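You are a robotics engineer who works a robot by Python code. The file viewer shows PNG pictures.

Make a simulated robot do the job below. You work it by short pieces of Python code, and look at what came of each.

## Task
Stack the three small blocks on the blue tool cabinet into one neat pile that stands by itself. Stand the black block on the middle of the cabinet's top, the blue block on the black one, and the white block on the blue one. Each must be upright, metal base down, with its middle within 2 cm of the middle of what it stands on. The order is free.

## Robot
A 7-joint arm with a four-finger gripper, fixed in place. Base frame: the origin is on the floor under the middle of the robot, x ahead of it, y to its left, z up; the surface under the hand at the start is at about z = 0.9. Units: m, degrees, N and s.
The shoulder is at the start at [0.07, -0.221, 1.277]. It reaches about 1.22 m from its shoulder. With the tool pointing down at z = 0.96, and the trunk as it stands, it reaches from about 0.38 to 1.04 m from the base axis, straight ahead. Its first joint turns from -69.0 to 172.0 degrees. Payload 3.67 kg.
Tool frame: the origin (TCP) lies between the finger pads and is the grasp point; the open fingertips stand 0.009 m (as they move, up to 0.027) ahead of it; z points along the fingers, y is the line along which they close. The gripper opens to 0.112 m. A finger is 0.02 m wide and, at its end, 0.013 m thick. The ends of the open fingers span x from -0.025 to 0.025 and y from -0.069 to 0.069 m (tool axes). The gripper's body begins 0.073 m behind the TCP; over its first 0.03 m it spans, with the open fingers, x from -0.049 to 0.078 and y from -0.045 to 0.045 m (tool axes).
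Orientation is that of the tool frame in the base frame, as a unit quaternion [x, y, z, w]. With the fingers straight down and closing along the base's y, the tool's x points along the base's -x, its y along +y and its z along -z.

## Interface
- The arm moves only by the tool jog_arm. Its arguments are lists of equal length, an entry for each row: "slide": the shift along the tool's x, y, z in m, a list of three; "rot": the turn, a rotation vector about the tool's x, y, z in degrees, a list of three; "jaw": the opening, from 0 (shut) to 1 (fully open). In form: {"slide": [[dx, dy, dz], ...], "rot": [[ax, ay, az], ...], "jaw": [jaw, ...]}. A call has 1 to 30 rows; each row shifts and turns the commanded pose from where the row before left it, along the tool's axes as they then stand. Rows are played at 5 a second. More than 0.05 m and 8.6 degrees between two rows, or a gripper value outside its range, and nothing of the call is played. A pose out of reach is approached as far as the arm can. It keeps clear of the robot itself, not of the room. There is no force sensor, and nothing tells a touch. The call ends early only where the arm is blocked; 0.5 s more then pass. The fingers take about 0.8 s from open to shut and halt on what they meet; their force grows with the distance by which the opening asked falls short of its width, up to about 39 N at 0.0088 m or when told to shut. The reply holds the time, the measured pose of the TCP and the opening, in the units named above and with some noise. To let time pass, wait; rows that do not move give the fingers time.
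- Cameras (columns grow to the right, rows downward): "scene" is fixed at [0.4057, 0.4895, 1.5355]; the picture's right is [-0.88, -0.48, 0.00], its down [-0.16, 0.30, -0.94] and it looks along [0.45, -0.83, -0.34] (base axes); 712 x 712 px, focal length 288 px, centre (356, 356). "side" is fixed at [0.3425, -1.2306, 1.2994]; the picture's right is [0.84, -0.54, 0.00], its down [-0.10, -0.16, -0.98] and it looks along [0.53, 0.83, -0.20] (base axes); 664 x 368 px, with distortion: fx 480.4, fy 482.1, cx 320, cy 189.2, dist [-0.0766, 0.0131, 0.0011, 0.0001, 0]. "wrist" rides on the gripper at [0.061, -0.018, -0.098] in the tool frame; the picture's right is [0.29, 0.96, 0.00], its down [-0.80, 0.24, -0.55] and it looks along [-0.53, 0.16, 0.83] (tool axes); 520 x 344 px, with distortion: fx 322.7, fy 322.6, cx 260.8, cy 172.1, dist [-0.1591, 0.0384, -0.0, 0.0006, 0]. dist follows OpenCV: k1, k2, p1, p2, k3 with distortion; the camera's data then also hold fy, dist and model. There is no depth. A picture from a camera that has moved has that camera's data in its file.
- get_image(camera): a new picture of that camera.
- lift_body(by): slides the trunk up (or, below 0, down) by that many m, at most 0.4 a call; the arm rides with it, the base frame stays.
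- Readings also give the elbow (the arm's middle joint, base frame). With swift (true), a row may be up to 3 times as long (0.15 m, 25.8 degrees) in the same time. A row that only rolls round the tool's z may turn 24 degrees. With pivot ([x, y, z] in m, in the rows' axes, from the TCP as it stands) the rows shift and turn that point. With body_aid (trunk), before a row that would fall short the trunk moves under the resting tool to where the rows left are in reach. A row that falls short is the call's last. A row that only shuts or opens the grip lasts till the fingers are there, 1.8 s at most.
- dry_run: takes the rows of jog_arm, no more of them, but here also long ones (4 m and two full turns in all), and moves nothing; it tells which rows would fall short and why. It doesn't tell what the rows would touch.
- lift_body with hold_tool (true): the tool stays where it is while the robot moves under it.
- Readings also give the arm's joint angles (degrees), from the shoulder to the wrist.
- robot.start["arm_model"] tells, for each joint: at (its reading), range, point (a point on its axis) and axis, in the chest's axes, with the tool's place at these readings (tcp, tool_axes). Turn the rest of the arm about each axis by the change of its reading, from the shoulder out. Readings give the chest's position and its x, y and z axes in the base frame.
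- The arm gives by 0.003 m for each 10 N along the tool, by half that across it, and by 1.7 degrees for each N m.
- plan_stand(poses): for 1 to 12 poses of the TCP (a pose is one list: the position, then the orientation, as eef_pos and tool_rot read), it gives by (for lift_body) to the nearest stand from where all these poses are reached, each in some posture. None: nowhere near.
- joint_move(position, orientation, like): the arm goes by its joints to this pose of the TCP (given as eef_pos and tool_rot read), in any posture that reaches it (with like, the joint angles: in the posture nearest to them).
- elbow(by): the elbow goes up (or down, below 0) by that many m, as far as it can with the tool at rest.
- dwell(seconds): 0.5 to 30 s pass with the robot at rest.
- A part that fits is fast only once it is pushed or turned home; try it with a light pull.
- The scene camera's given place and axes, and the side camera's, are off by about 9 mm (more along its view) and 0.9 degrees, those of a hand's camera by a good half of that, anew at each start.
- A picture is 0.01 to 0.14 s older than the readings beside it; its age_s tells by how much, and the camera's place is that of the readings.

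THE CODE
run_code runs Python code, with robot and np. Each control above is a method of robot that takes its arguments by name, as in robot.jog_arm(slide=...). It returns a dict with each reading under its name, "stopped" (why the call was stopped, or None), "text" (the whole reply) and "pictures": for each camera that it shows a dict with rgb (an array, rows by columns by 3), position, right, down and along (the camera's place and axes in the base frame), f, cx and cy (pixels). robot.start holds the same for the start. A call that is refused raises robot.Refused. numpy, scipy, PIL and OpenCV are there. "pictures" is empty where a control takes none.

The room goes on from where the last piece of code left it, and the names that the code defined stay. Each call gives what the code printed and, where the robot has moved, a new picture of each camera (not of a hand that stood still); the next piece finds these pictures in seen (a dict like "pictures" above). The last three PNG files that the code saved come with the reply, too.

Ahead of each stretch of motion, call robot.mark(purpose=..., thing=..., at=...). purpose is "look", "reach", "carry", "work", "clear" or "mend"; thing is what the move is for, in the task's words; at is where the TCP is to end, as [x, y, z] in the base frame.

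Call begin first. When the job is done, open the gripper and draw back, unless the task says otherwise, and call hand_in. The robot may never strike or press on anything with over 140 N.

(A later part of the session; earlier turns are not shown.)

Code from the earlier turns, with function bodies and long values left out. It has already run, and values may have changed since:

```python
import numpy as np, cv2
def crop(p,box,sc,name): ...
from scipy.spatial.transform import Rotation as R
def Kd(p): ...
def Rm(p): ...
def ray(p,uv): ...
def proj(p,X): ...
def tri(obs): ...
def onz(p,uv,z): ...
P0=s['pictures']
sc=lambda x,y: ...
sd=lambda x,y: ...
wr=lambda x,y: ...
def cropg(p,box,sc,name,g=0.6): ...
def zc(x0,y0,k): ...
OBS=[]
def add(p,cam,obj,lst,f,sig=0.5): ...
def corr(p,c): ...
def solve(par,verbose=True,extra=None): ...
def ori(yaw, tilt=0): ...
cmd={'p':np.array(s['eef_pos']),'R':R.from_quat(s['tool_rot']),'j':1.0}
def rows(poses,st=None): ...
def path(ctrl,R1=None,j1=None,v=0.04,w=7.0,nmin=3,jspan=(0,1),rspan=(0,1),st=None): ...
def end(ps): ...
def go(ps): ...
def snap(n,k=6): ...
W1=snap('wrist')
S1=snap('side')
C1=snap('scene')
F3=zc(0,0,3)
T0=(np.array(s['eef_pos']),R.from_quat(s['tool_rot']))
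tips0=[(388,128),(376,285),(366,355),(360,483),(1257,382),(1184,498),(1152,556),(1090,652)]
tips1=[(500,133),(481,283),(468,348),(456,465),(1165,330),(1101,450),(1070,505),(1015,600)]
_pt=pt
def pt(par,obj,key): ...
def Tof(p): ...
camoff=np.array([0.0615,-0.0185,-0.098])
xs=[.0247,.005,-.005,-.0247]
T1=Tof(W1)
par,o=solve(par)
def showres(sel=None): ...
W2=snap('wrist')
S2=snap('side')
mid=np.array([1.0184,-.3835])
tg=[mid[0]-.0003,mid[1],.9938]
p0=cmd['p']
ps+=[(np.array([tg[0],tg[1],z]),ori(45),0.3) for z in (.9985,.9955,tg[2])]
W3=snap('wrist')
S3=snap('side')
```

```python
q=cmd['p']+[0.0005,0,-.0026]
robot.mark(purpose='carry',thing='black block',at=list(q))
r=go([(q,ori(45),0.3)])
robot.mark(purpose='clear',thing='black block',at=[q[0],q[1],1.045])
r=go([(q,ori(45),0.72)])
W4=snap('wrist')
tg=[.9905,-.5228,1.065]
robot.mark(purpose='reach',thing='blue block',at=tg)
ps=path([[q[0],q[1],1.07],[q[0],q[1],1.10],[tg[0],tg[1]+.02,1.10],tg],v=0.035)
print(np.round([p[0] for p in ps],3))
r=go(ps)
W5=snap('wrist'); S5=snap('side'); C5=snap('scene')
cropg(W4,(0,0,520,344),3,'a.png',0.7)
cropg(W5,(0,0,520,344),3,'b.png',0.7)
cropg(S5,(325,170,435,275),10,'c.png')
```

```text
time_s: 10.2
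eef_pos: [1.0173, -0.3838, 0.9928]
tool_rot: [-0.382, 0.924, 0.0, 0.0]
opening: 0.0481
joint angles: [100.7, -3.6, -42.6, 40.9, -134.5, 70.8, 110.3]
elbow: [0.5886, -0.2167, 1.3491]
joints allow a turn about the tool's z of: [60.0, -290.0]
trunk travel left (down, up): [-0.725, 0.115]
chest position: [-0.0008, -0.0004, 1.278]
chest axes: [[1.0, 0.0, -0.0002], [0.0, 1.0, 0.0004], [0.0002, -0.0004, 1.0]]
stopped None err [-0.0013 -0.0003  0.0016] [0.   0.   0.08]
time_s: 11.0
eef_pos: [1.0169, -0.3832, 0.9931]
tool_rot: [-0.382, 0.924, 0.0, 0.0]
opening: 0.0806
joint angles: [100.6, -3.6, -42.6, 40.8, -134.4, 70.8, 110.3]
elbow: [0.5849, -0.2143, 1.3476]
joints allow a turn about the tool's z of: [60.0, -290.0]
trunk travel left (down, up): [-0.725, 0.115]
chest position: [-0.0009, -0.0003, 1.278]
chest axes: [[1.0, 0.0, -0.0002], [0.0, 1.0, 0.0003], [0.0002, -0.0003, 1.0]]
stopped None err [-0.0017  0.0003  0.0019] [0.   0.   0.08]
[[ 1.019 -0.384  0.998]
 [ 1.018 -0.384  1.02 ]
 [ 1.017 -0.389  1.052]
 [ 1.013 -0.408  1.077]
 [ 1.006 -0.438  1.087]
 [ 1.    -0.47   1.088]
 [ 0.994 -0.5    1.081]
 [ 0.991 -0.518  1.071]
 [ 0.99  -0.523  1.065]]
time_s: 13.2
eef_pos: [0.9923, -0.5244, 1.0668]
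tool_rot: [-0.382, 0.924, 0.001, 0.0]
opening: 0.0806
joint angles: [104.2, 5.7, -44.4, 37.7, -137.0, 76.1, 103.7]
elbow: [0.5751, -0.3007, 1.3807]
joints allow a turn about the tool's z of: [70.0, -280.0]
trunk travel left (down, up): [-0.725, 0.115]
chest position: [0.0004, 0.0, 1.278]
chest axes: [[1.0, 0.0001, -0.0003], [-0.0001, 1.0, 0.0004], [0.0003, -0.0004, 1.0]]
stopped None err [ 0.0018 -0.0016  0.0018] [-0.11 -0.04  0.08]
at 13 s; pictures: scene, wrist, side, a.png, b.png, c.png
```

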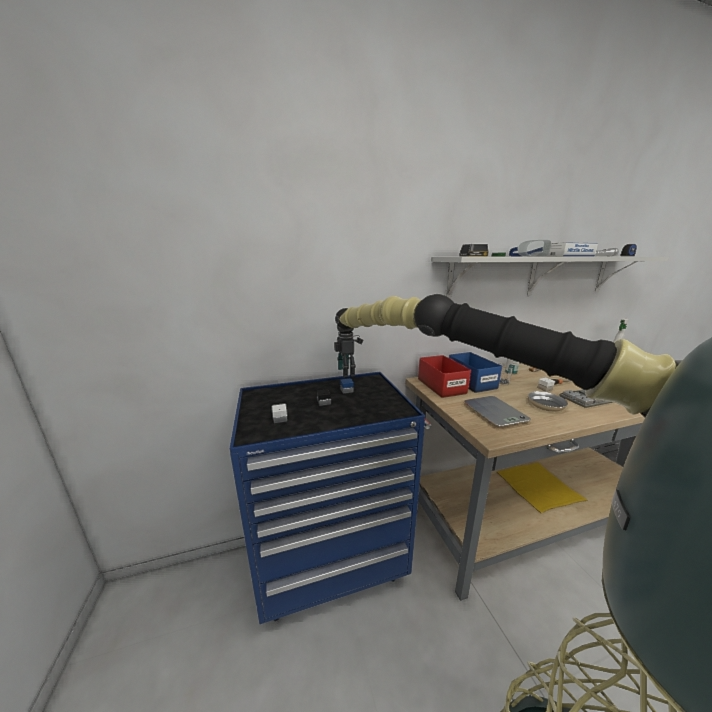

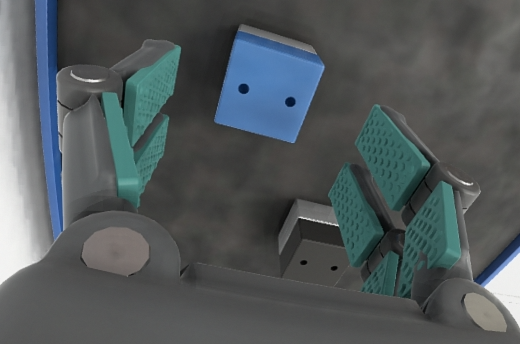

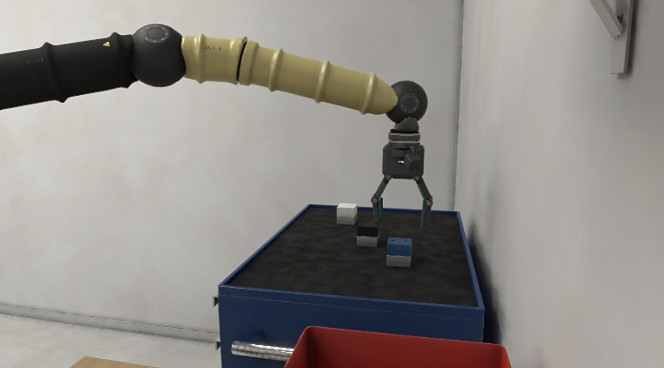

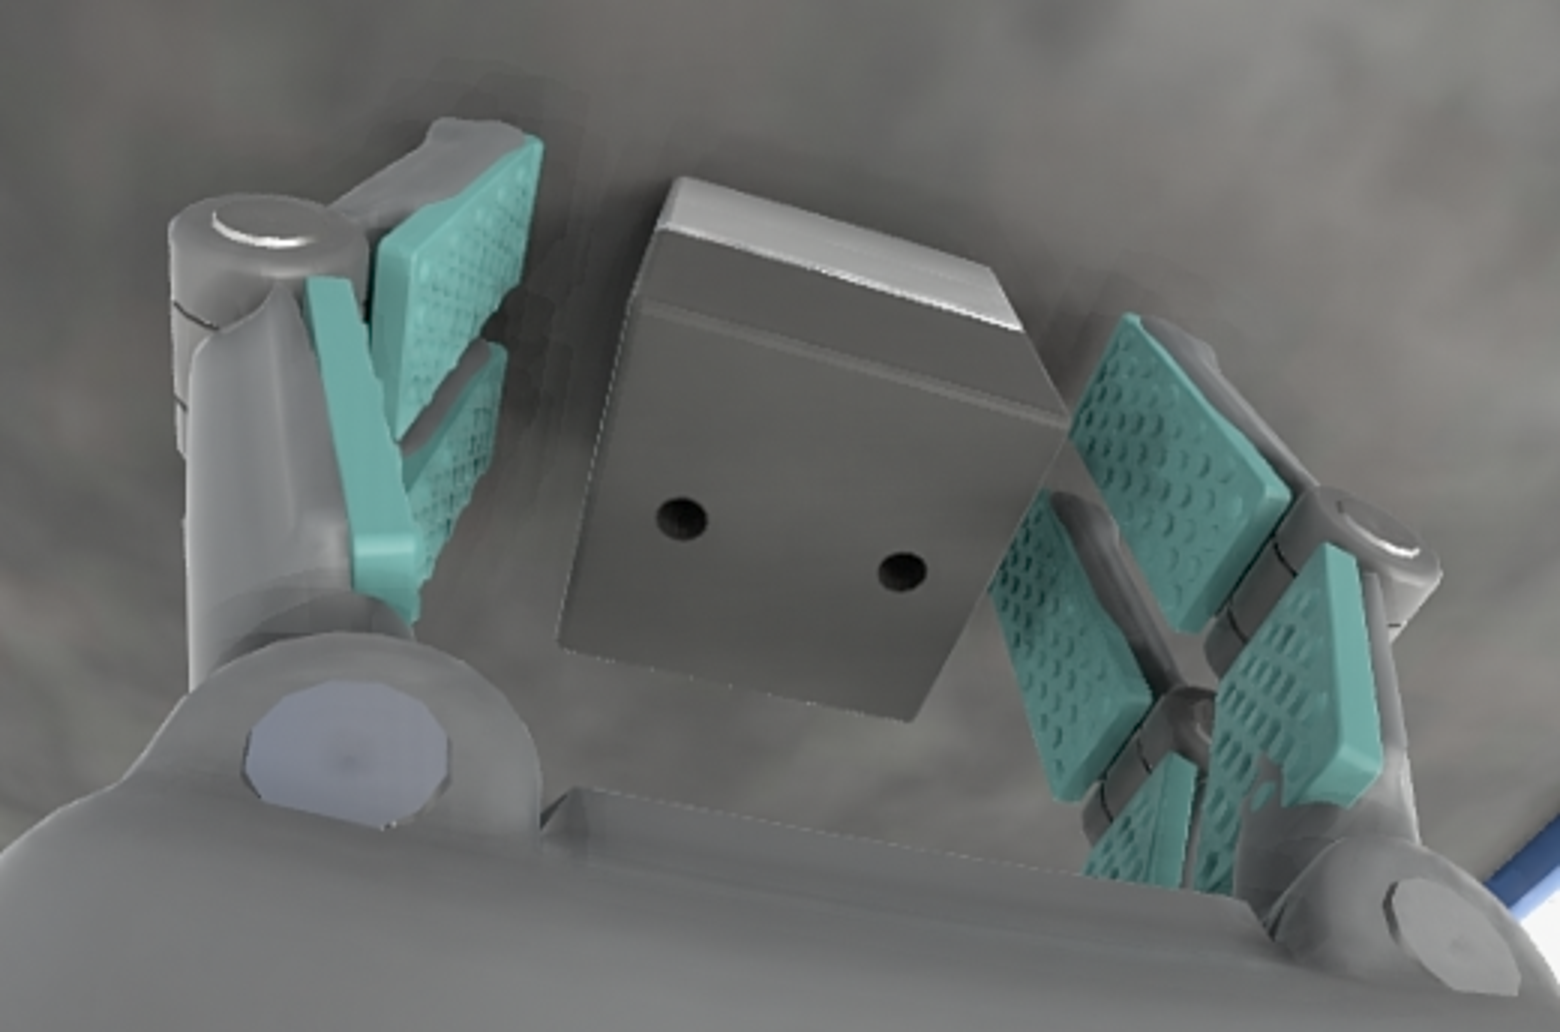

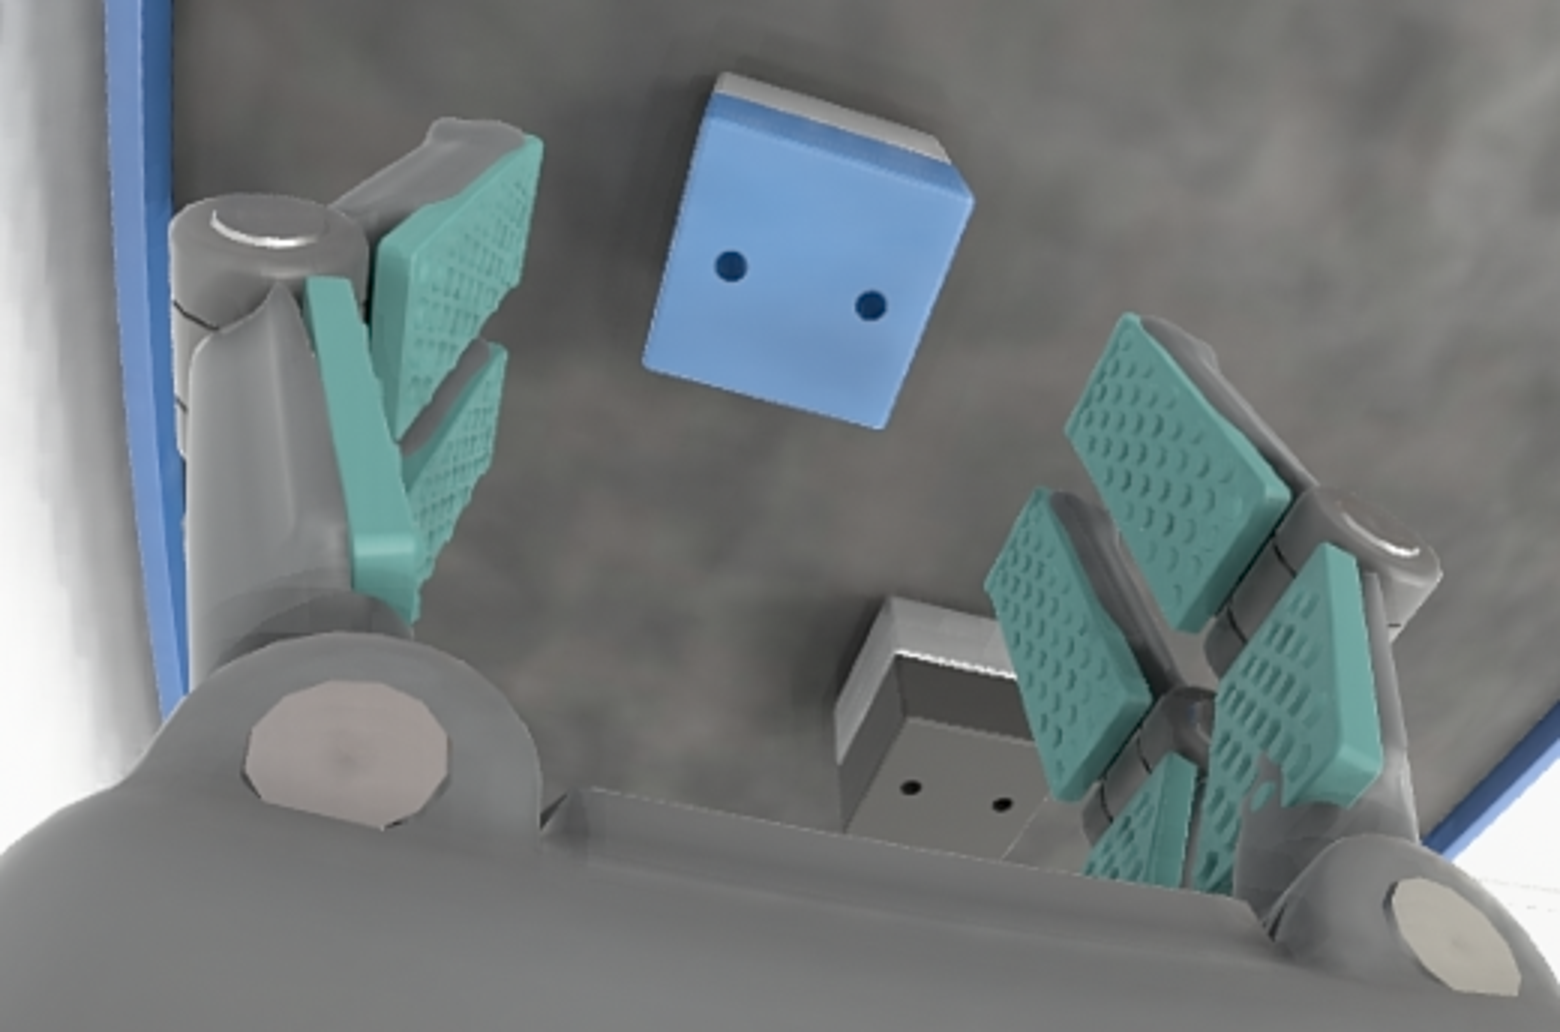

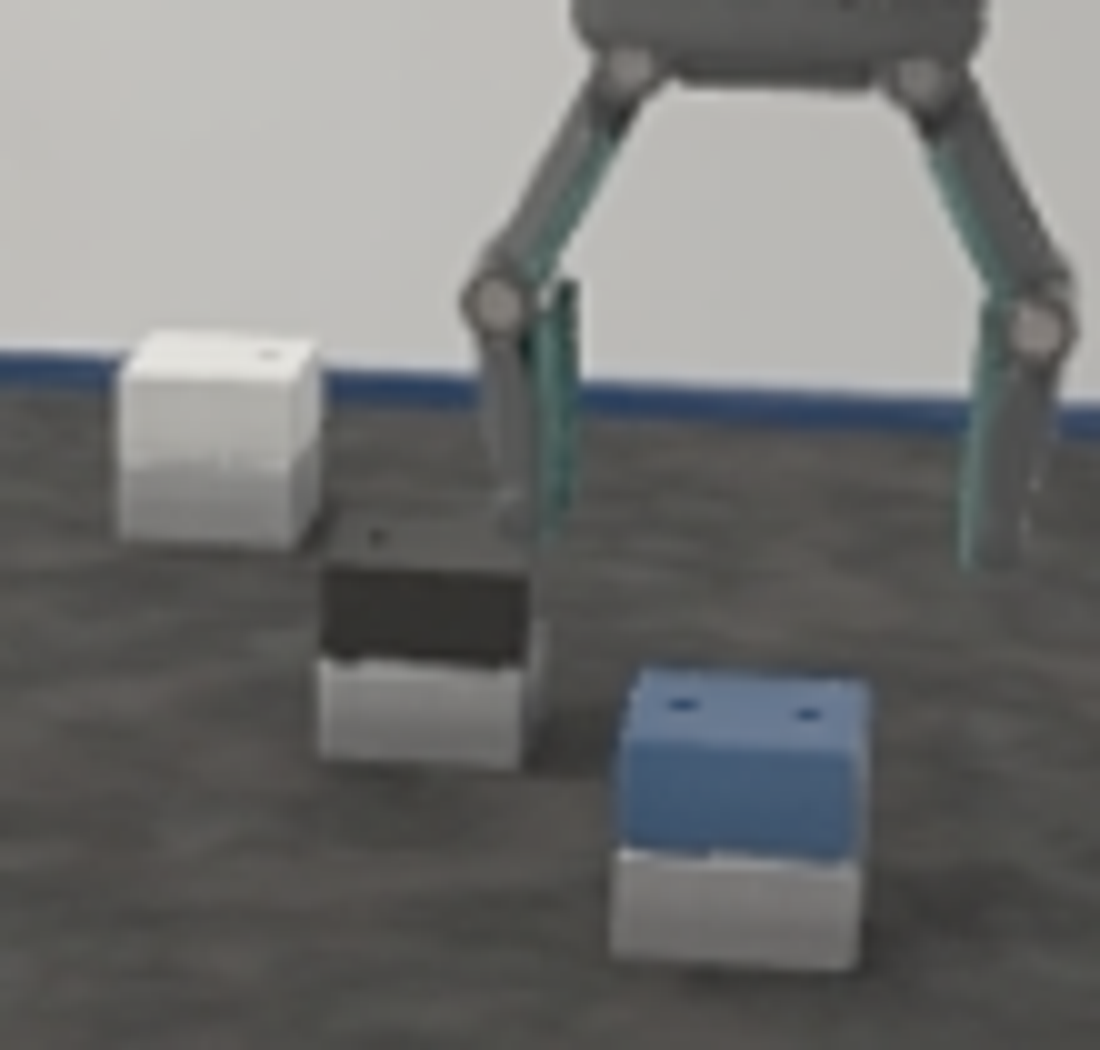

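```python
par['black2']=np.array([1.018,-.3835,45,.047,.047,.046])
add(W4,'wrist','black2',[((-1,1,1),(632,303)),((-1,-1,1),(1074,427)),((1,-1,1),(910,724)),((1,1,1),(555,647)),((-1,1,0),(678,175)),((-1,-1,0),(992,265))],F3,1.2)
add(W5,'wrist','black2',[((-1,1,1),(907,715)),((-1,1,0),(890,595)),((1,1,0),(834,715))],F3,1.0)
add(W5,'wrist','blue',[((-1,1,1),(706,120)),((-1,-1,1),(976,201)),((1,-1,1),(883,432)),((1,1,1),(640,367)),((-1,1,0),(722,70)),((-1,-1,0),(937,136))],F3,0.8)
add(S5,'side','black2',[((-1,-1,1),(320,565)),((-1,1,1),(530,572)),((-1,-1,0),(317,760)),((-1,1,0),(522,770))],zc(325,170,10),0.5)
par,o=solve(par)
showres(lambda p,c,o:o in('black2','blue'))
u=np.array([1,1,0])/2**.5; v=np.array([1,-1,0])/2**.5
cc=np.array([*par['cab'][:2],0])
for p,xy in ((W5,(140,5)),(W5,(158,400)),(W5,(178,690)),(W5,(105,5)),(W5,(1555,742)),(W5,(1455,862)),(W1,(1535,12)),(W1,(1000,860))):
    X=onz(corr(p,par['wrist']),F3(*xy),par['cab'][5]); print(xy,round((X-cc)@u,4),round((X-cc)@v,4))
print(Tof(W4)[0],Tof(W5)[0])
```

```text
scene [ 0.0056  0.0061 -0.0047 -0.4177 -0.3233 -0.0391] +- [0.0037 0.0032 0.0028 0.1588 0.1743 0.119 ]
side [ 0.0045 -0.0005 -0.0104 -0.1521  0.1408 -0.0978] +- [0.0024 0.0014 0.0017 0.0844 0.1422 0.1077]
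wrist [-0.0018  0.0044 -0.0025  0.4744 -0.0772 -0.0529] +- [0.0003 0.0003 0.0005 0.0919 0.091  0.1298]
cab [ 1.0187 -0.3828 45.1221  0.6759  0.4566  0.9681] +- [0.001  0.0011 0.1592 0.0022 0.0014 0.001 ]
z0 [0.959] +- [0.0008]
black [ 0.8351 -0.453  45.3476  0.047   0.0467  0.0468] +- [0.0003 0.0004 0.3141 0.0004 0.0003 0.0006]
blue [ 0.9912 -0.5233 44.9682  0.0475  0.0476  0.0472] +- [0.0003 0.0004 0.3312 0.0005 0.0004 0.0006]
white [ 1.0887 -0.1986 45.1898  0.0496  0.0486  0.047 ] +- [0.0011 0.0013 0.9788 0.0014 0.001  0.0008]
tip [0.0181] +- [0.0006]
black2 [ 1.0185 -0.3817 45.1017  0.0478  0.0478  0.0468] +- [0.0004 0.0005 0.3412 0.0006 0.0004 0.0006]
rms 0.6577796969804515
side blue (-1, -1, 1) [-0.1 -0.2]
side blue (-1, 1, 1) [0.6 0.1]
side blue (1, 1, 1) [0.1 0.2]
side blue (1, -1, 1) [0.1 0.1]
side blue (-1, -1, 0) [0.6 0.3]
side blue (-1, 1, 0) [-0.6  0.1]
scene blue (1, 1, 1) [ 0.1 -0.1]
scene blue (-1, 1, 1) [-0.9 -0.1]
scene blue (-1, -1, 1) [-0.5 -0.3]
scene blue (1, -1, 1) [ 0.2 -0.4]
scene blue (1, -1, 0) [ 0.  -0.4]
scene blue (-1, -1, 0) [-0.3  0.2]
scene blue (1, 1, 0) [0.4 0.5]
wrist blue (-1, 1, 0) [-1.  0.]
wrist black2 (-1, 1, 1) [-0.6 -1.2]
wrist black2 (-1, -1, 1) [-0.8 -1.6]
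wrist black2 (1, -1, 1) [0.5 0.6]
wrist black2 (1, 1, 1) [-0.4  0.6]
wrist black2 (-1, 1, 0) [-0.9  0.6]
wrist black2 (-1, -1, 0) [-0.4  1.8]
wrist black2 (-1, 1, 1) [0.6 0.6]
wrist black2 (-1, 1, 0) [0.4 0.1]
wrist black2 (1, 1, 0) [ 1.  -1.2]
wrist blue (-1, 1, 1) [ 0.1 -1.1]
wrist blue (-1, -1, 1) [ 0.3 -0.2]
wrist blue (1, -1, 1) [-0.   0.1]
wrist blue (1, 1, 1) [0.7 0.4]
wrist blue (-1, 1, 0) [-0.1  0.4]
wrist blue (-1, -1, 0) [0.2 1. ]
side black2 (-1, -1, 1) [-0.4 -0.4]
side black2 (-1, 1, 1) [-0.7  0.1]
side black2 (-1, -1, 0) [-0.3 -0.4]
side black2 (-1, 1, 0) [-0.3 -0.1]
(140, 5) -0.1284 0.2221
(158, 400) -0.035 0.2205
(178, 690) 0.0703 0.2228
(105, 5) -0.1268 0.2298
(1555, 742) -0.0322 -0.2202
(1455, 862) 0.0333 -0.2304
(1535, 12) -0.2811 -0.2291
(1000, 860) 0.0255 -0.229
[ 1.01647788 -0.38394142  0.99305472] [ 0.99285368 -0.52408882  1.06741993]
at 13 s; pictures: none, as the robot has not moved
```

```python
tg=[.9908,-.5226,.9935]
robot.mark(purpose='reach',thing='blue block',at=tg)
ps=path([tg],v=0.028)
ps+=[(np.array(tg),ori(45),0.72),(np.array(tg),ori(45),0.3)]
r=go(ps)
W6=snap('wrist'); S6=snap('side')
print(Tof(W6)[0])
cropg(W6,(0,0,520,344),3,'a.png',0.7)
cropg(S6,(335,180,445,285),10,'b.png')
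```

```text
time_s: 15.0
eef_pos: [0.9916, -0.5222, 0.9952]
tool_rot: [-0.382, 0.924, 0.0, 0.0]
opening: 0.048
joint angles: [100.1, 6.0, -42.8, 37.7, -136.3, 71.8, 103.5]
elbow: [0.5827, -0.3009, 1.3435]
joints allow a turn about the tool's z of: [70.0, -280.0]
trunk travel left (down, up): [-0.725, 0.115]
chest position: [0.0004, -0.0016, 1.2784]
chest axes: [[1.0, -0.0001, -0.0003], [0.0001, 1.0, 0.0005], [0.0003, -0.0005, 1.0]]
stopped None err [0.0008 0.0004 0.0017] [0.   0.   0.08]
[ 0.99139577 -0.52273619  0.99594814]
at 15 s; pictures: scene, wrist, side, a.png, b.png
```

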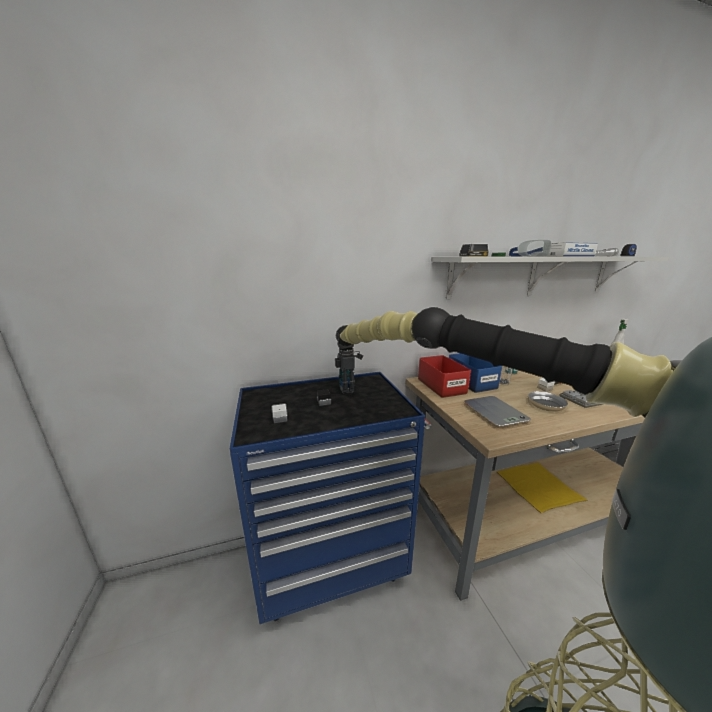

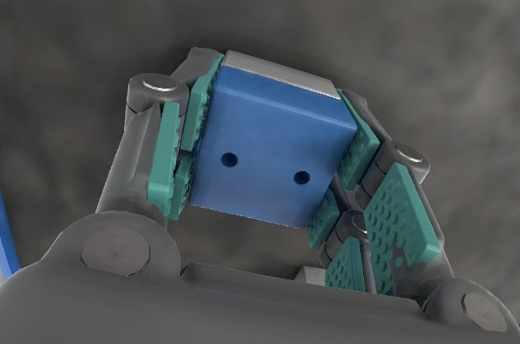

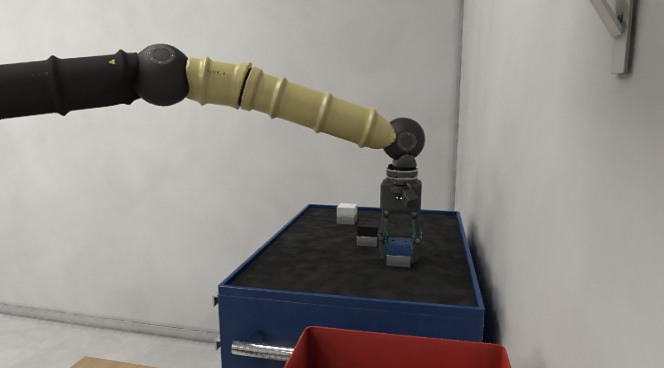

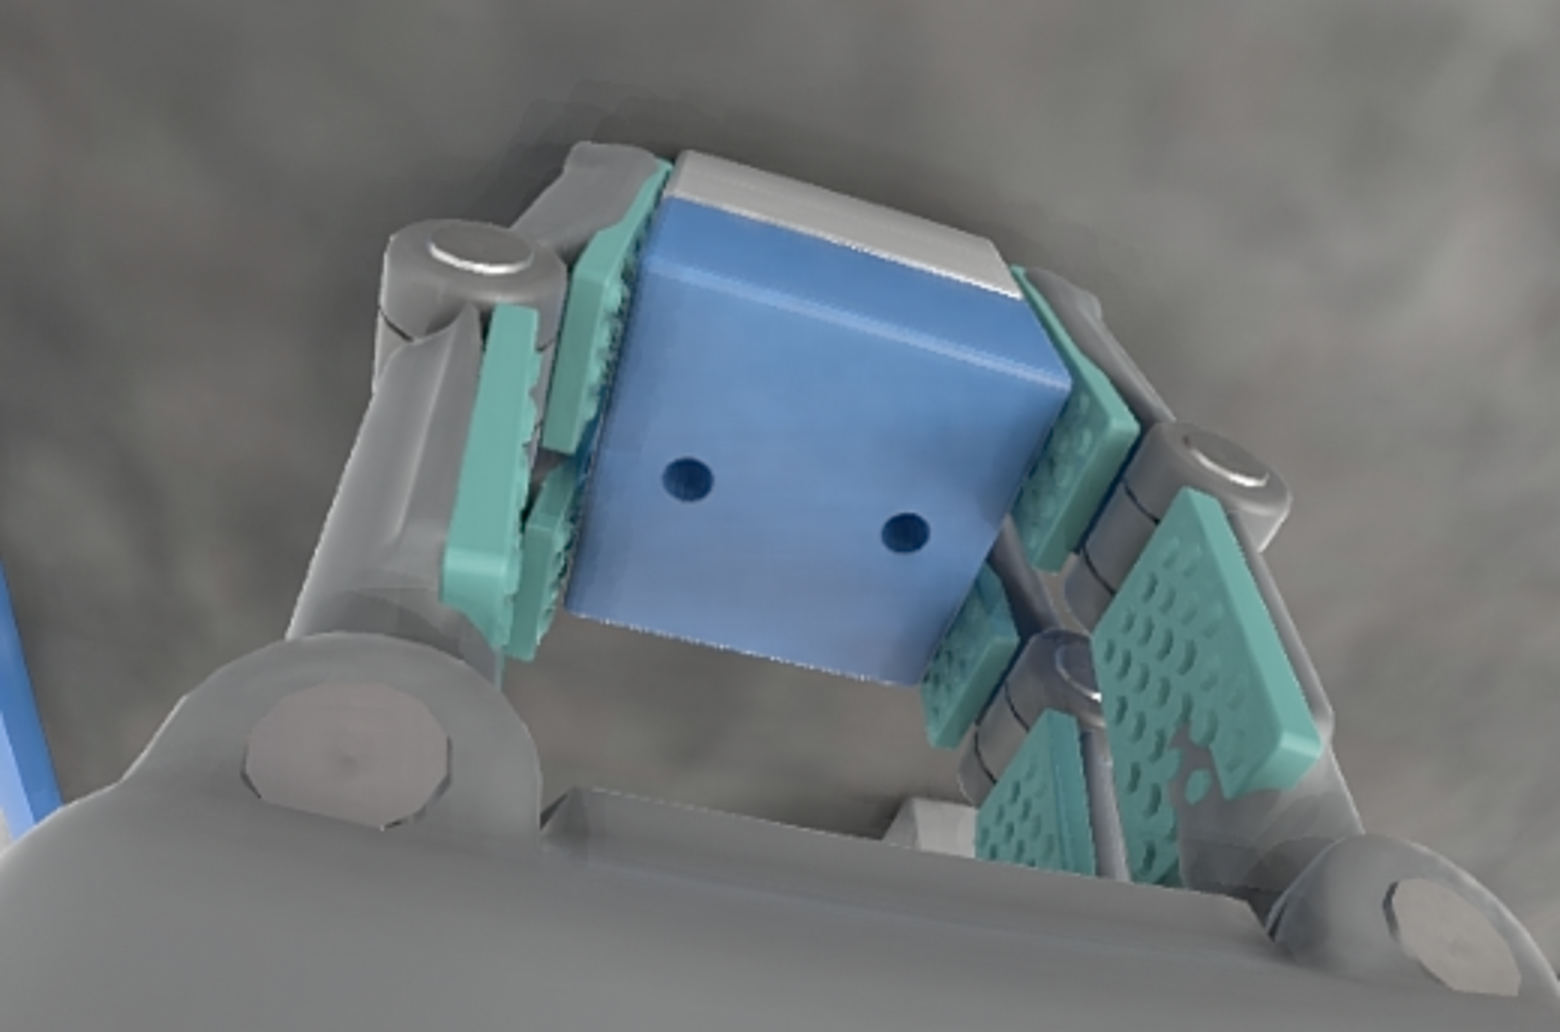

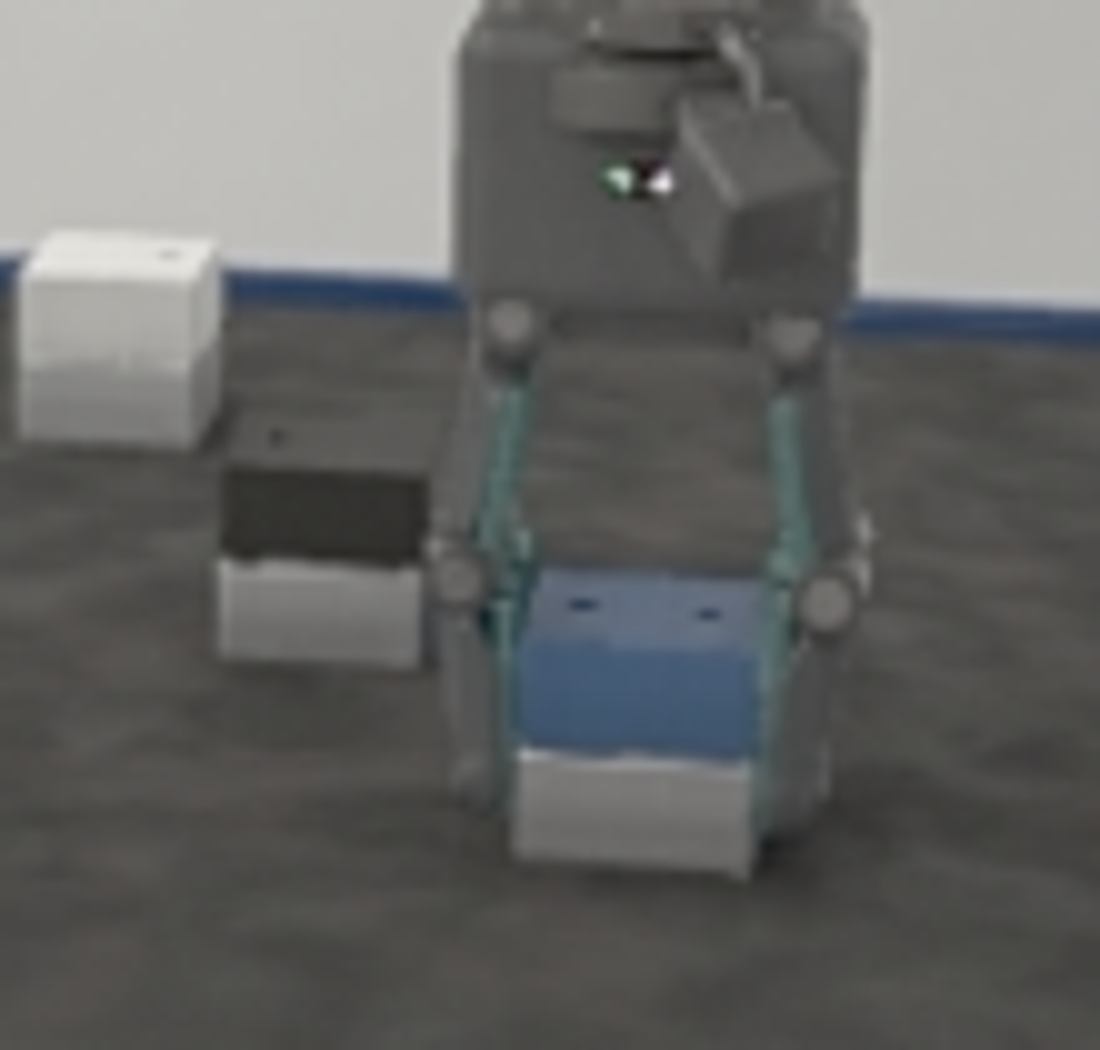

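```python
tg=[1.0192,-.3815,1.046]
robot.mark(purpose='carry',thing='blue block',at=[tg[0],tg[1],1.041])
p0=cmd['p']
ps=path([[p0[0],p0[1],1.085],[p0[0],p0[1]+.01,1.095],[tg[0],tg[1]-.01,1.09],[tg[0],tg[1],1.09],tg],v=0.028)
print(len(ps),np.round([p[0] for p in ps],3))
r=go(ps)
W7=snap('wrist'); S7=snap('side'); C7=snap('scene')
print(Tof(W7)[0])
cropg(W7,(0,0,520,344),3,'a.png',0.7)
cropg(S7,(335,185,405,255),14,'b.png')
cropg(C7,(300,365,350,415),18,'c.png')
```

```text
12 [[ 0.991 -0.523  0.998]
 [ 0.991 -0.522  1.011]
 [ 0.991 -0.521  1.032]
 [ 0.992 -0.513  1.057]
 [ 0.996 -0.495  1.075]
 [ 1.001 -0.471  1.084]
 [ 1.006 -0.446  1.087]
 [ 1.012 -0.421  1.086]
 [ 1.017 -0.396  1.079]
 [ 1.019 -0.383  1.063]
 [ 1.019 -0.382  1.05 ]
 [ 1.019 -0.382  1.046]]
time_s: 17.9
eef_pos: [1.0177, -0.3806, 1.0491]
tool_rot: [-0.382, 0.924, 0.001, 0.0]
opening: 0.048
joint angles: [104.4, -3.8, -42.5, 41.5, -135.9, 73.8, 110.6]
elbow: [0.5807, -0.2119, 1.3798]
joints allow a turn about the tool's z of: [60.0, -290.0]
trunk travel left (down, up): [-0.725, 0.115]
chest position: [0.0003, -0.0007, 1.2751]
chest axes: [[1.0, 0.0001, -0.0004], [-0.0001, 1.0, 0.0003], [0.0004, -0.0003, 1.0]]
stopped None err [-0.0015  0.0009  0.0031] [-0.11 -0.04  0.08]
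[ 1.01696658 -0.38320888  1.04927429]
at 18 s; pictures: scene, wrist, side, a.png, b.png, c.png
```

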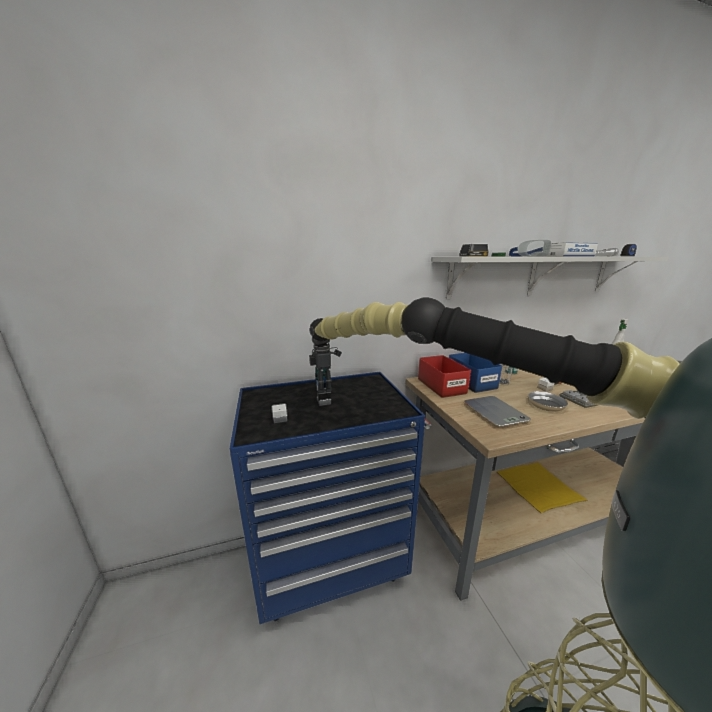

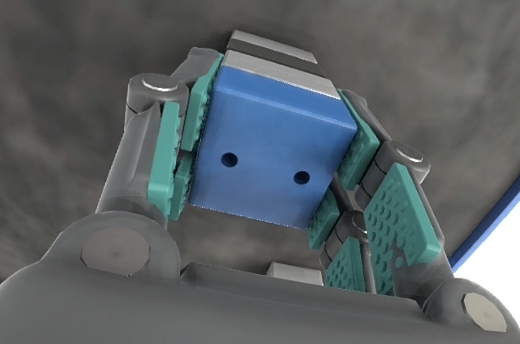

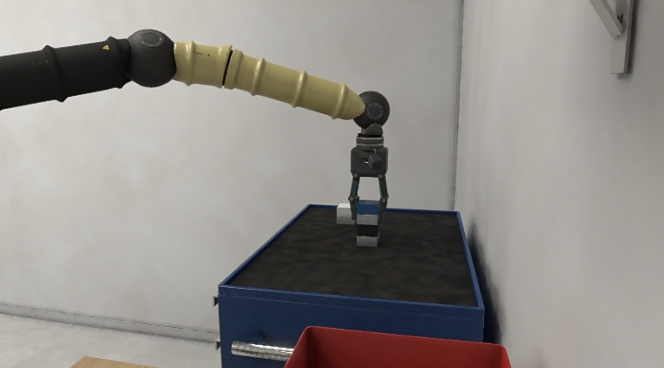

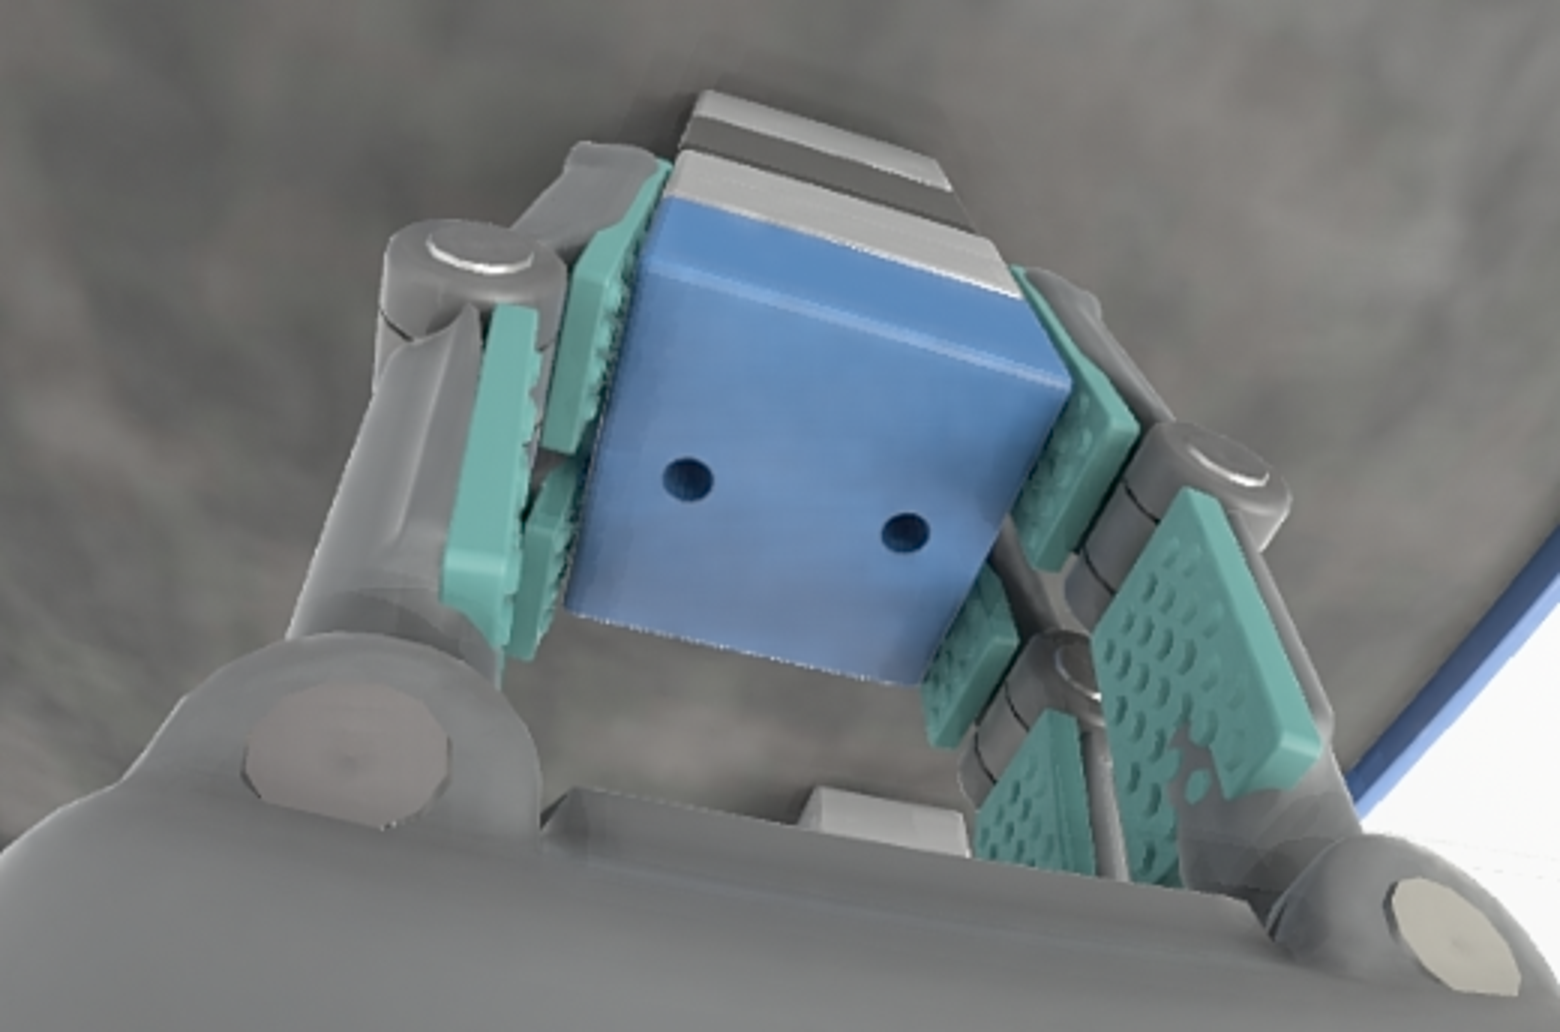

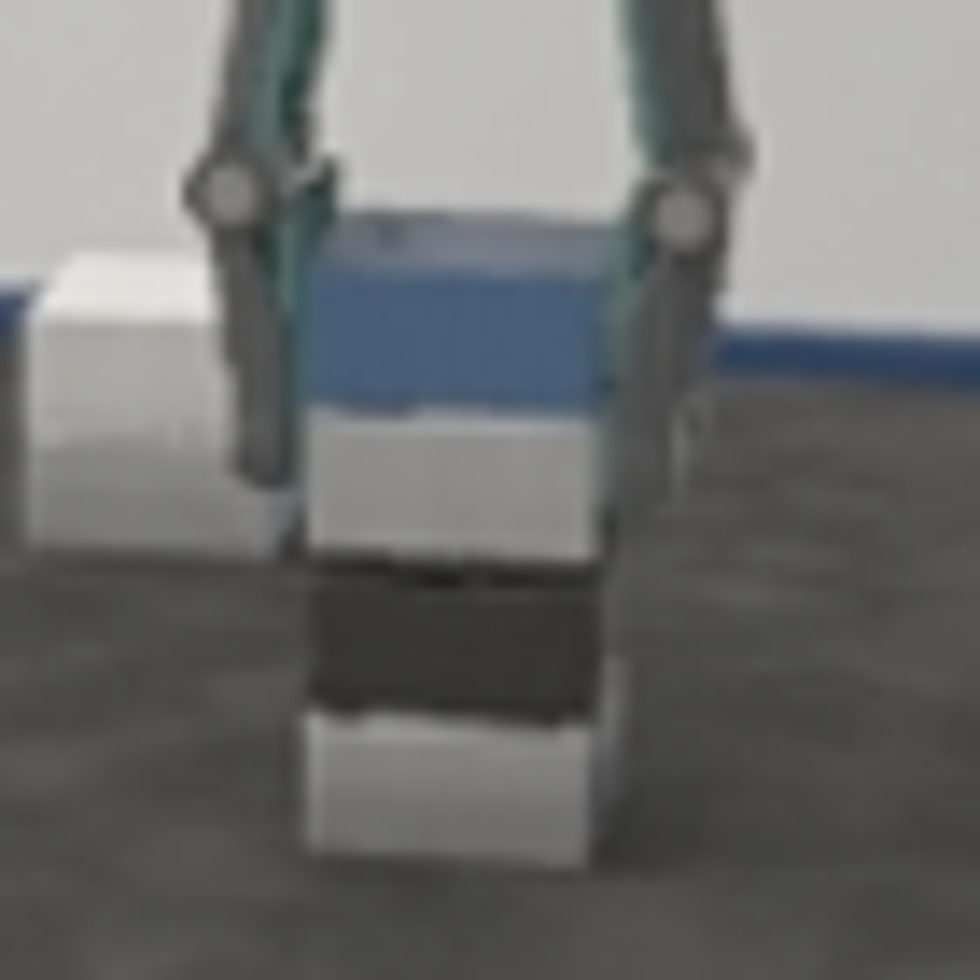

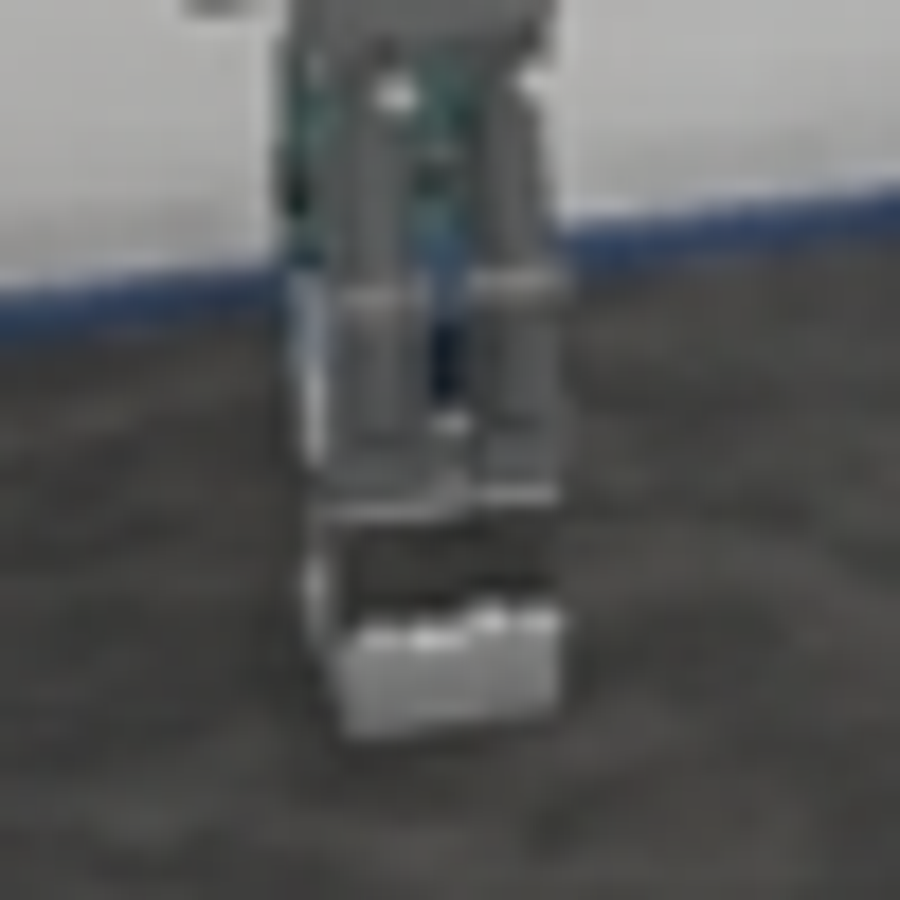

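```python
q7=corr(W7,par['wrist']); z0=par['z0'][0]
a=[onz(q7,F3(*xy),z0) for xy in ((705,88),(938,157))]
zb=z0+Tof(W7)[0][2]-0.9957
b=[onz(q7,F3(*xy),zb) for xy in ((684,148),(992,238))]
print(a,b,np.linalg.norm(a[0]-a[1]),np.linalg.norm(b[0]-b[1]))
d=np.mean(a,0)-np.mean(b,0); print(d,d@u,d@v)
w_=[onz(q7,F3(*xy),z0) for xy in ((818,785),(963,812))]; print(np.mean(w_,0)+u*.024)
```

```text
[array([ 1.01738087, -0.41678144,  0.95901133]), array([ 0.98378651, -0.38379858,  0.95901133])] [array([ 1.01632209, -0.41714949,  1.01258562]), array([ 0.98302581, -0.38438214,  1.01258562])] 0.04707919638127474 0.046715534713656505
[ 0.00090974  0.00047581 -0.05357429] 0.000979730866604733 0.0003068329809907178
[ 1.08855573 -0.19827925  0.95901133]
at 18 s; pictures: none, as the robot has not moved
```

```python
q=cmd['p']+[0.0007,0.0003,-.0062]
robot.mark(purpose='carry',thing='blue block',at=list(q))
r=go([(cmd['p']+[0.0007,0.0003,-.004],ori(45),0.3),(q,ori(45),0.3)])
W8=snap('wrist'); S8=snap('side')
print(Tof(W8)[0])
cropg(W8,(180,10,380,140),7,'a.png',0.7)
cropg(S8,(335,185,405,255),14,'b.png')
```

```text
time_s: 18.5
eef_pos: [1.0186, -0.3832, 1.0437]
tool_rot: [-0.382, 0.924, 0.0, 0.0]
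opening: 0.048
joint angles: [104.0, -3.7, -42.6, 41.2, -135.7, 73.6, 110.6]
elbow: [0.582, -0.2129, 1.3732]
joints allow a turn about the tool's z of: [60.0, -290.0]
trunk travel left (down, up): [-0.725, 0.115]
chest position: [-0.0001, -0.0007, 1.2752]
chest axes: [[1.0, 0.0001, -0.0001], [-0.0001, 1.0, 0.0003], [0.0001, -0.0003, 1.0]]
stopped None err [-0.0013 -0.002   0.0039] [0.   0.   0.08]
[ 1.01826311 -0.38350895  1.04332049]
at 19 s; pictures: scene, wrist, side, a.png, b.png
```

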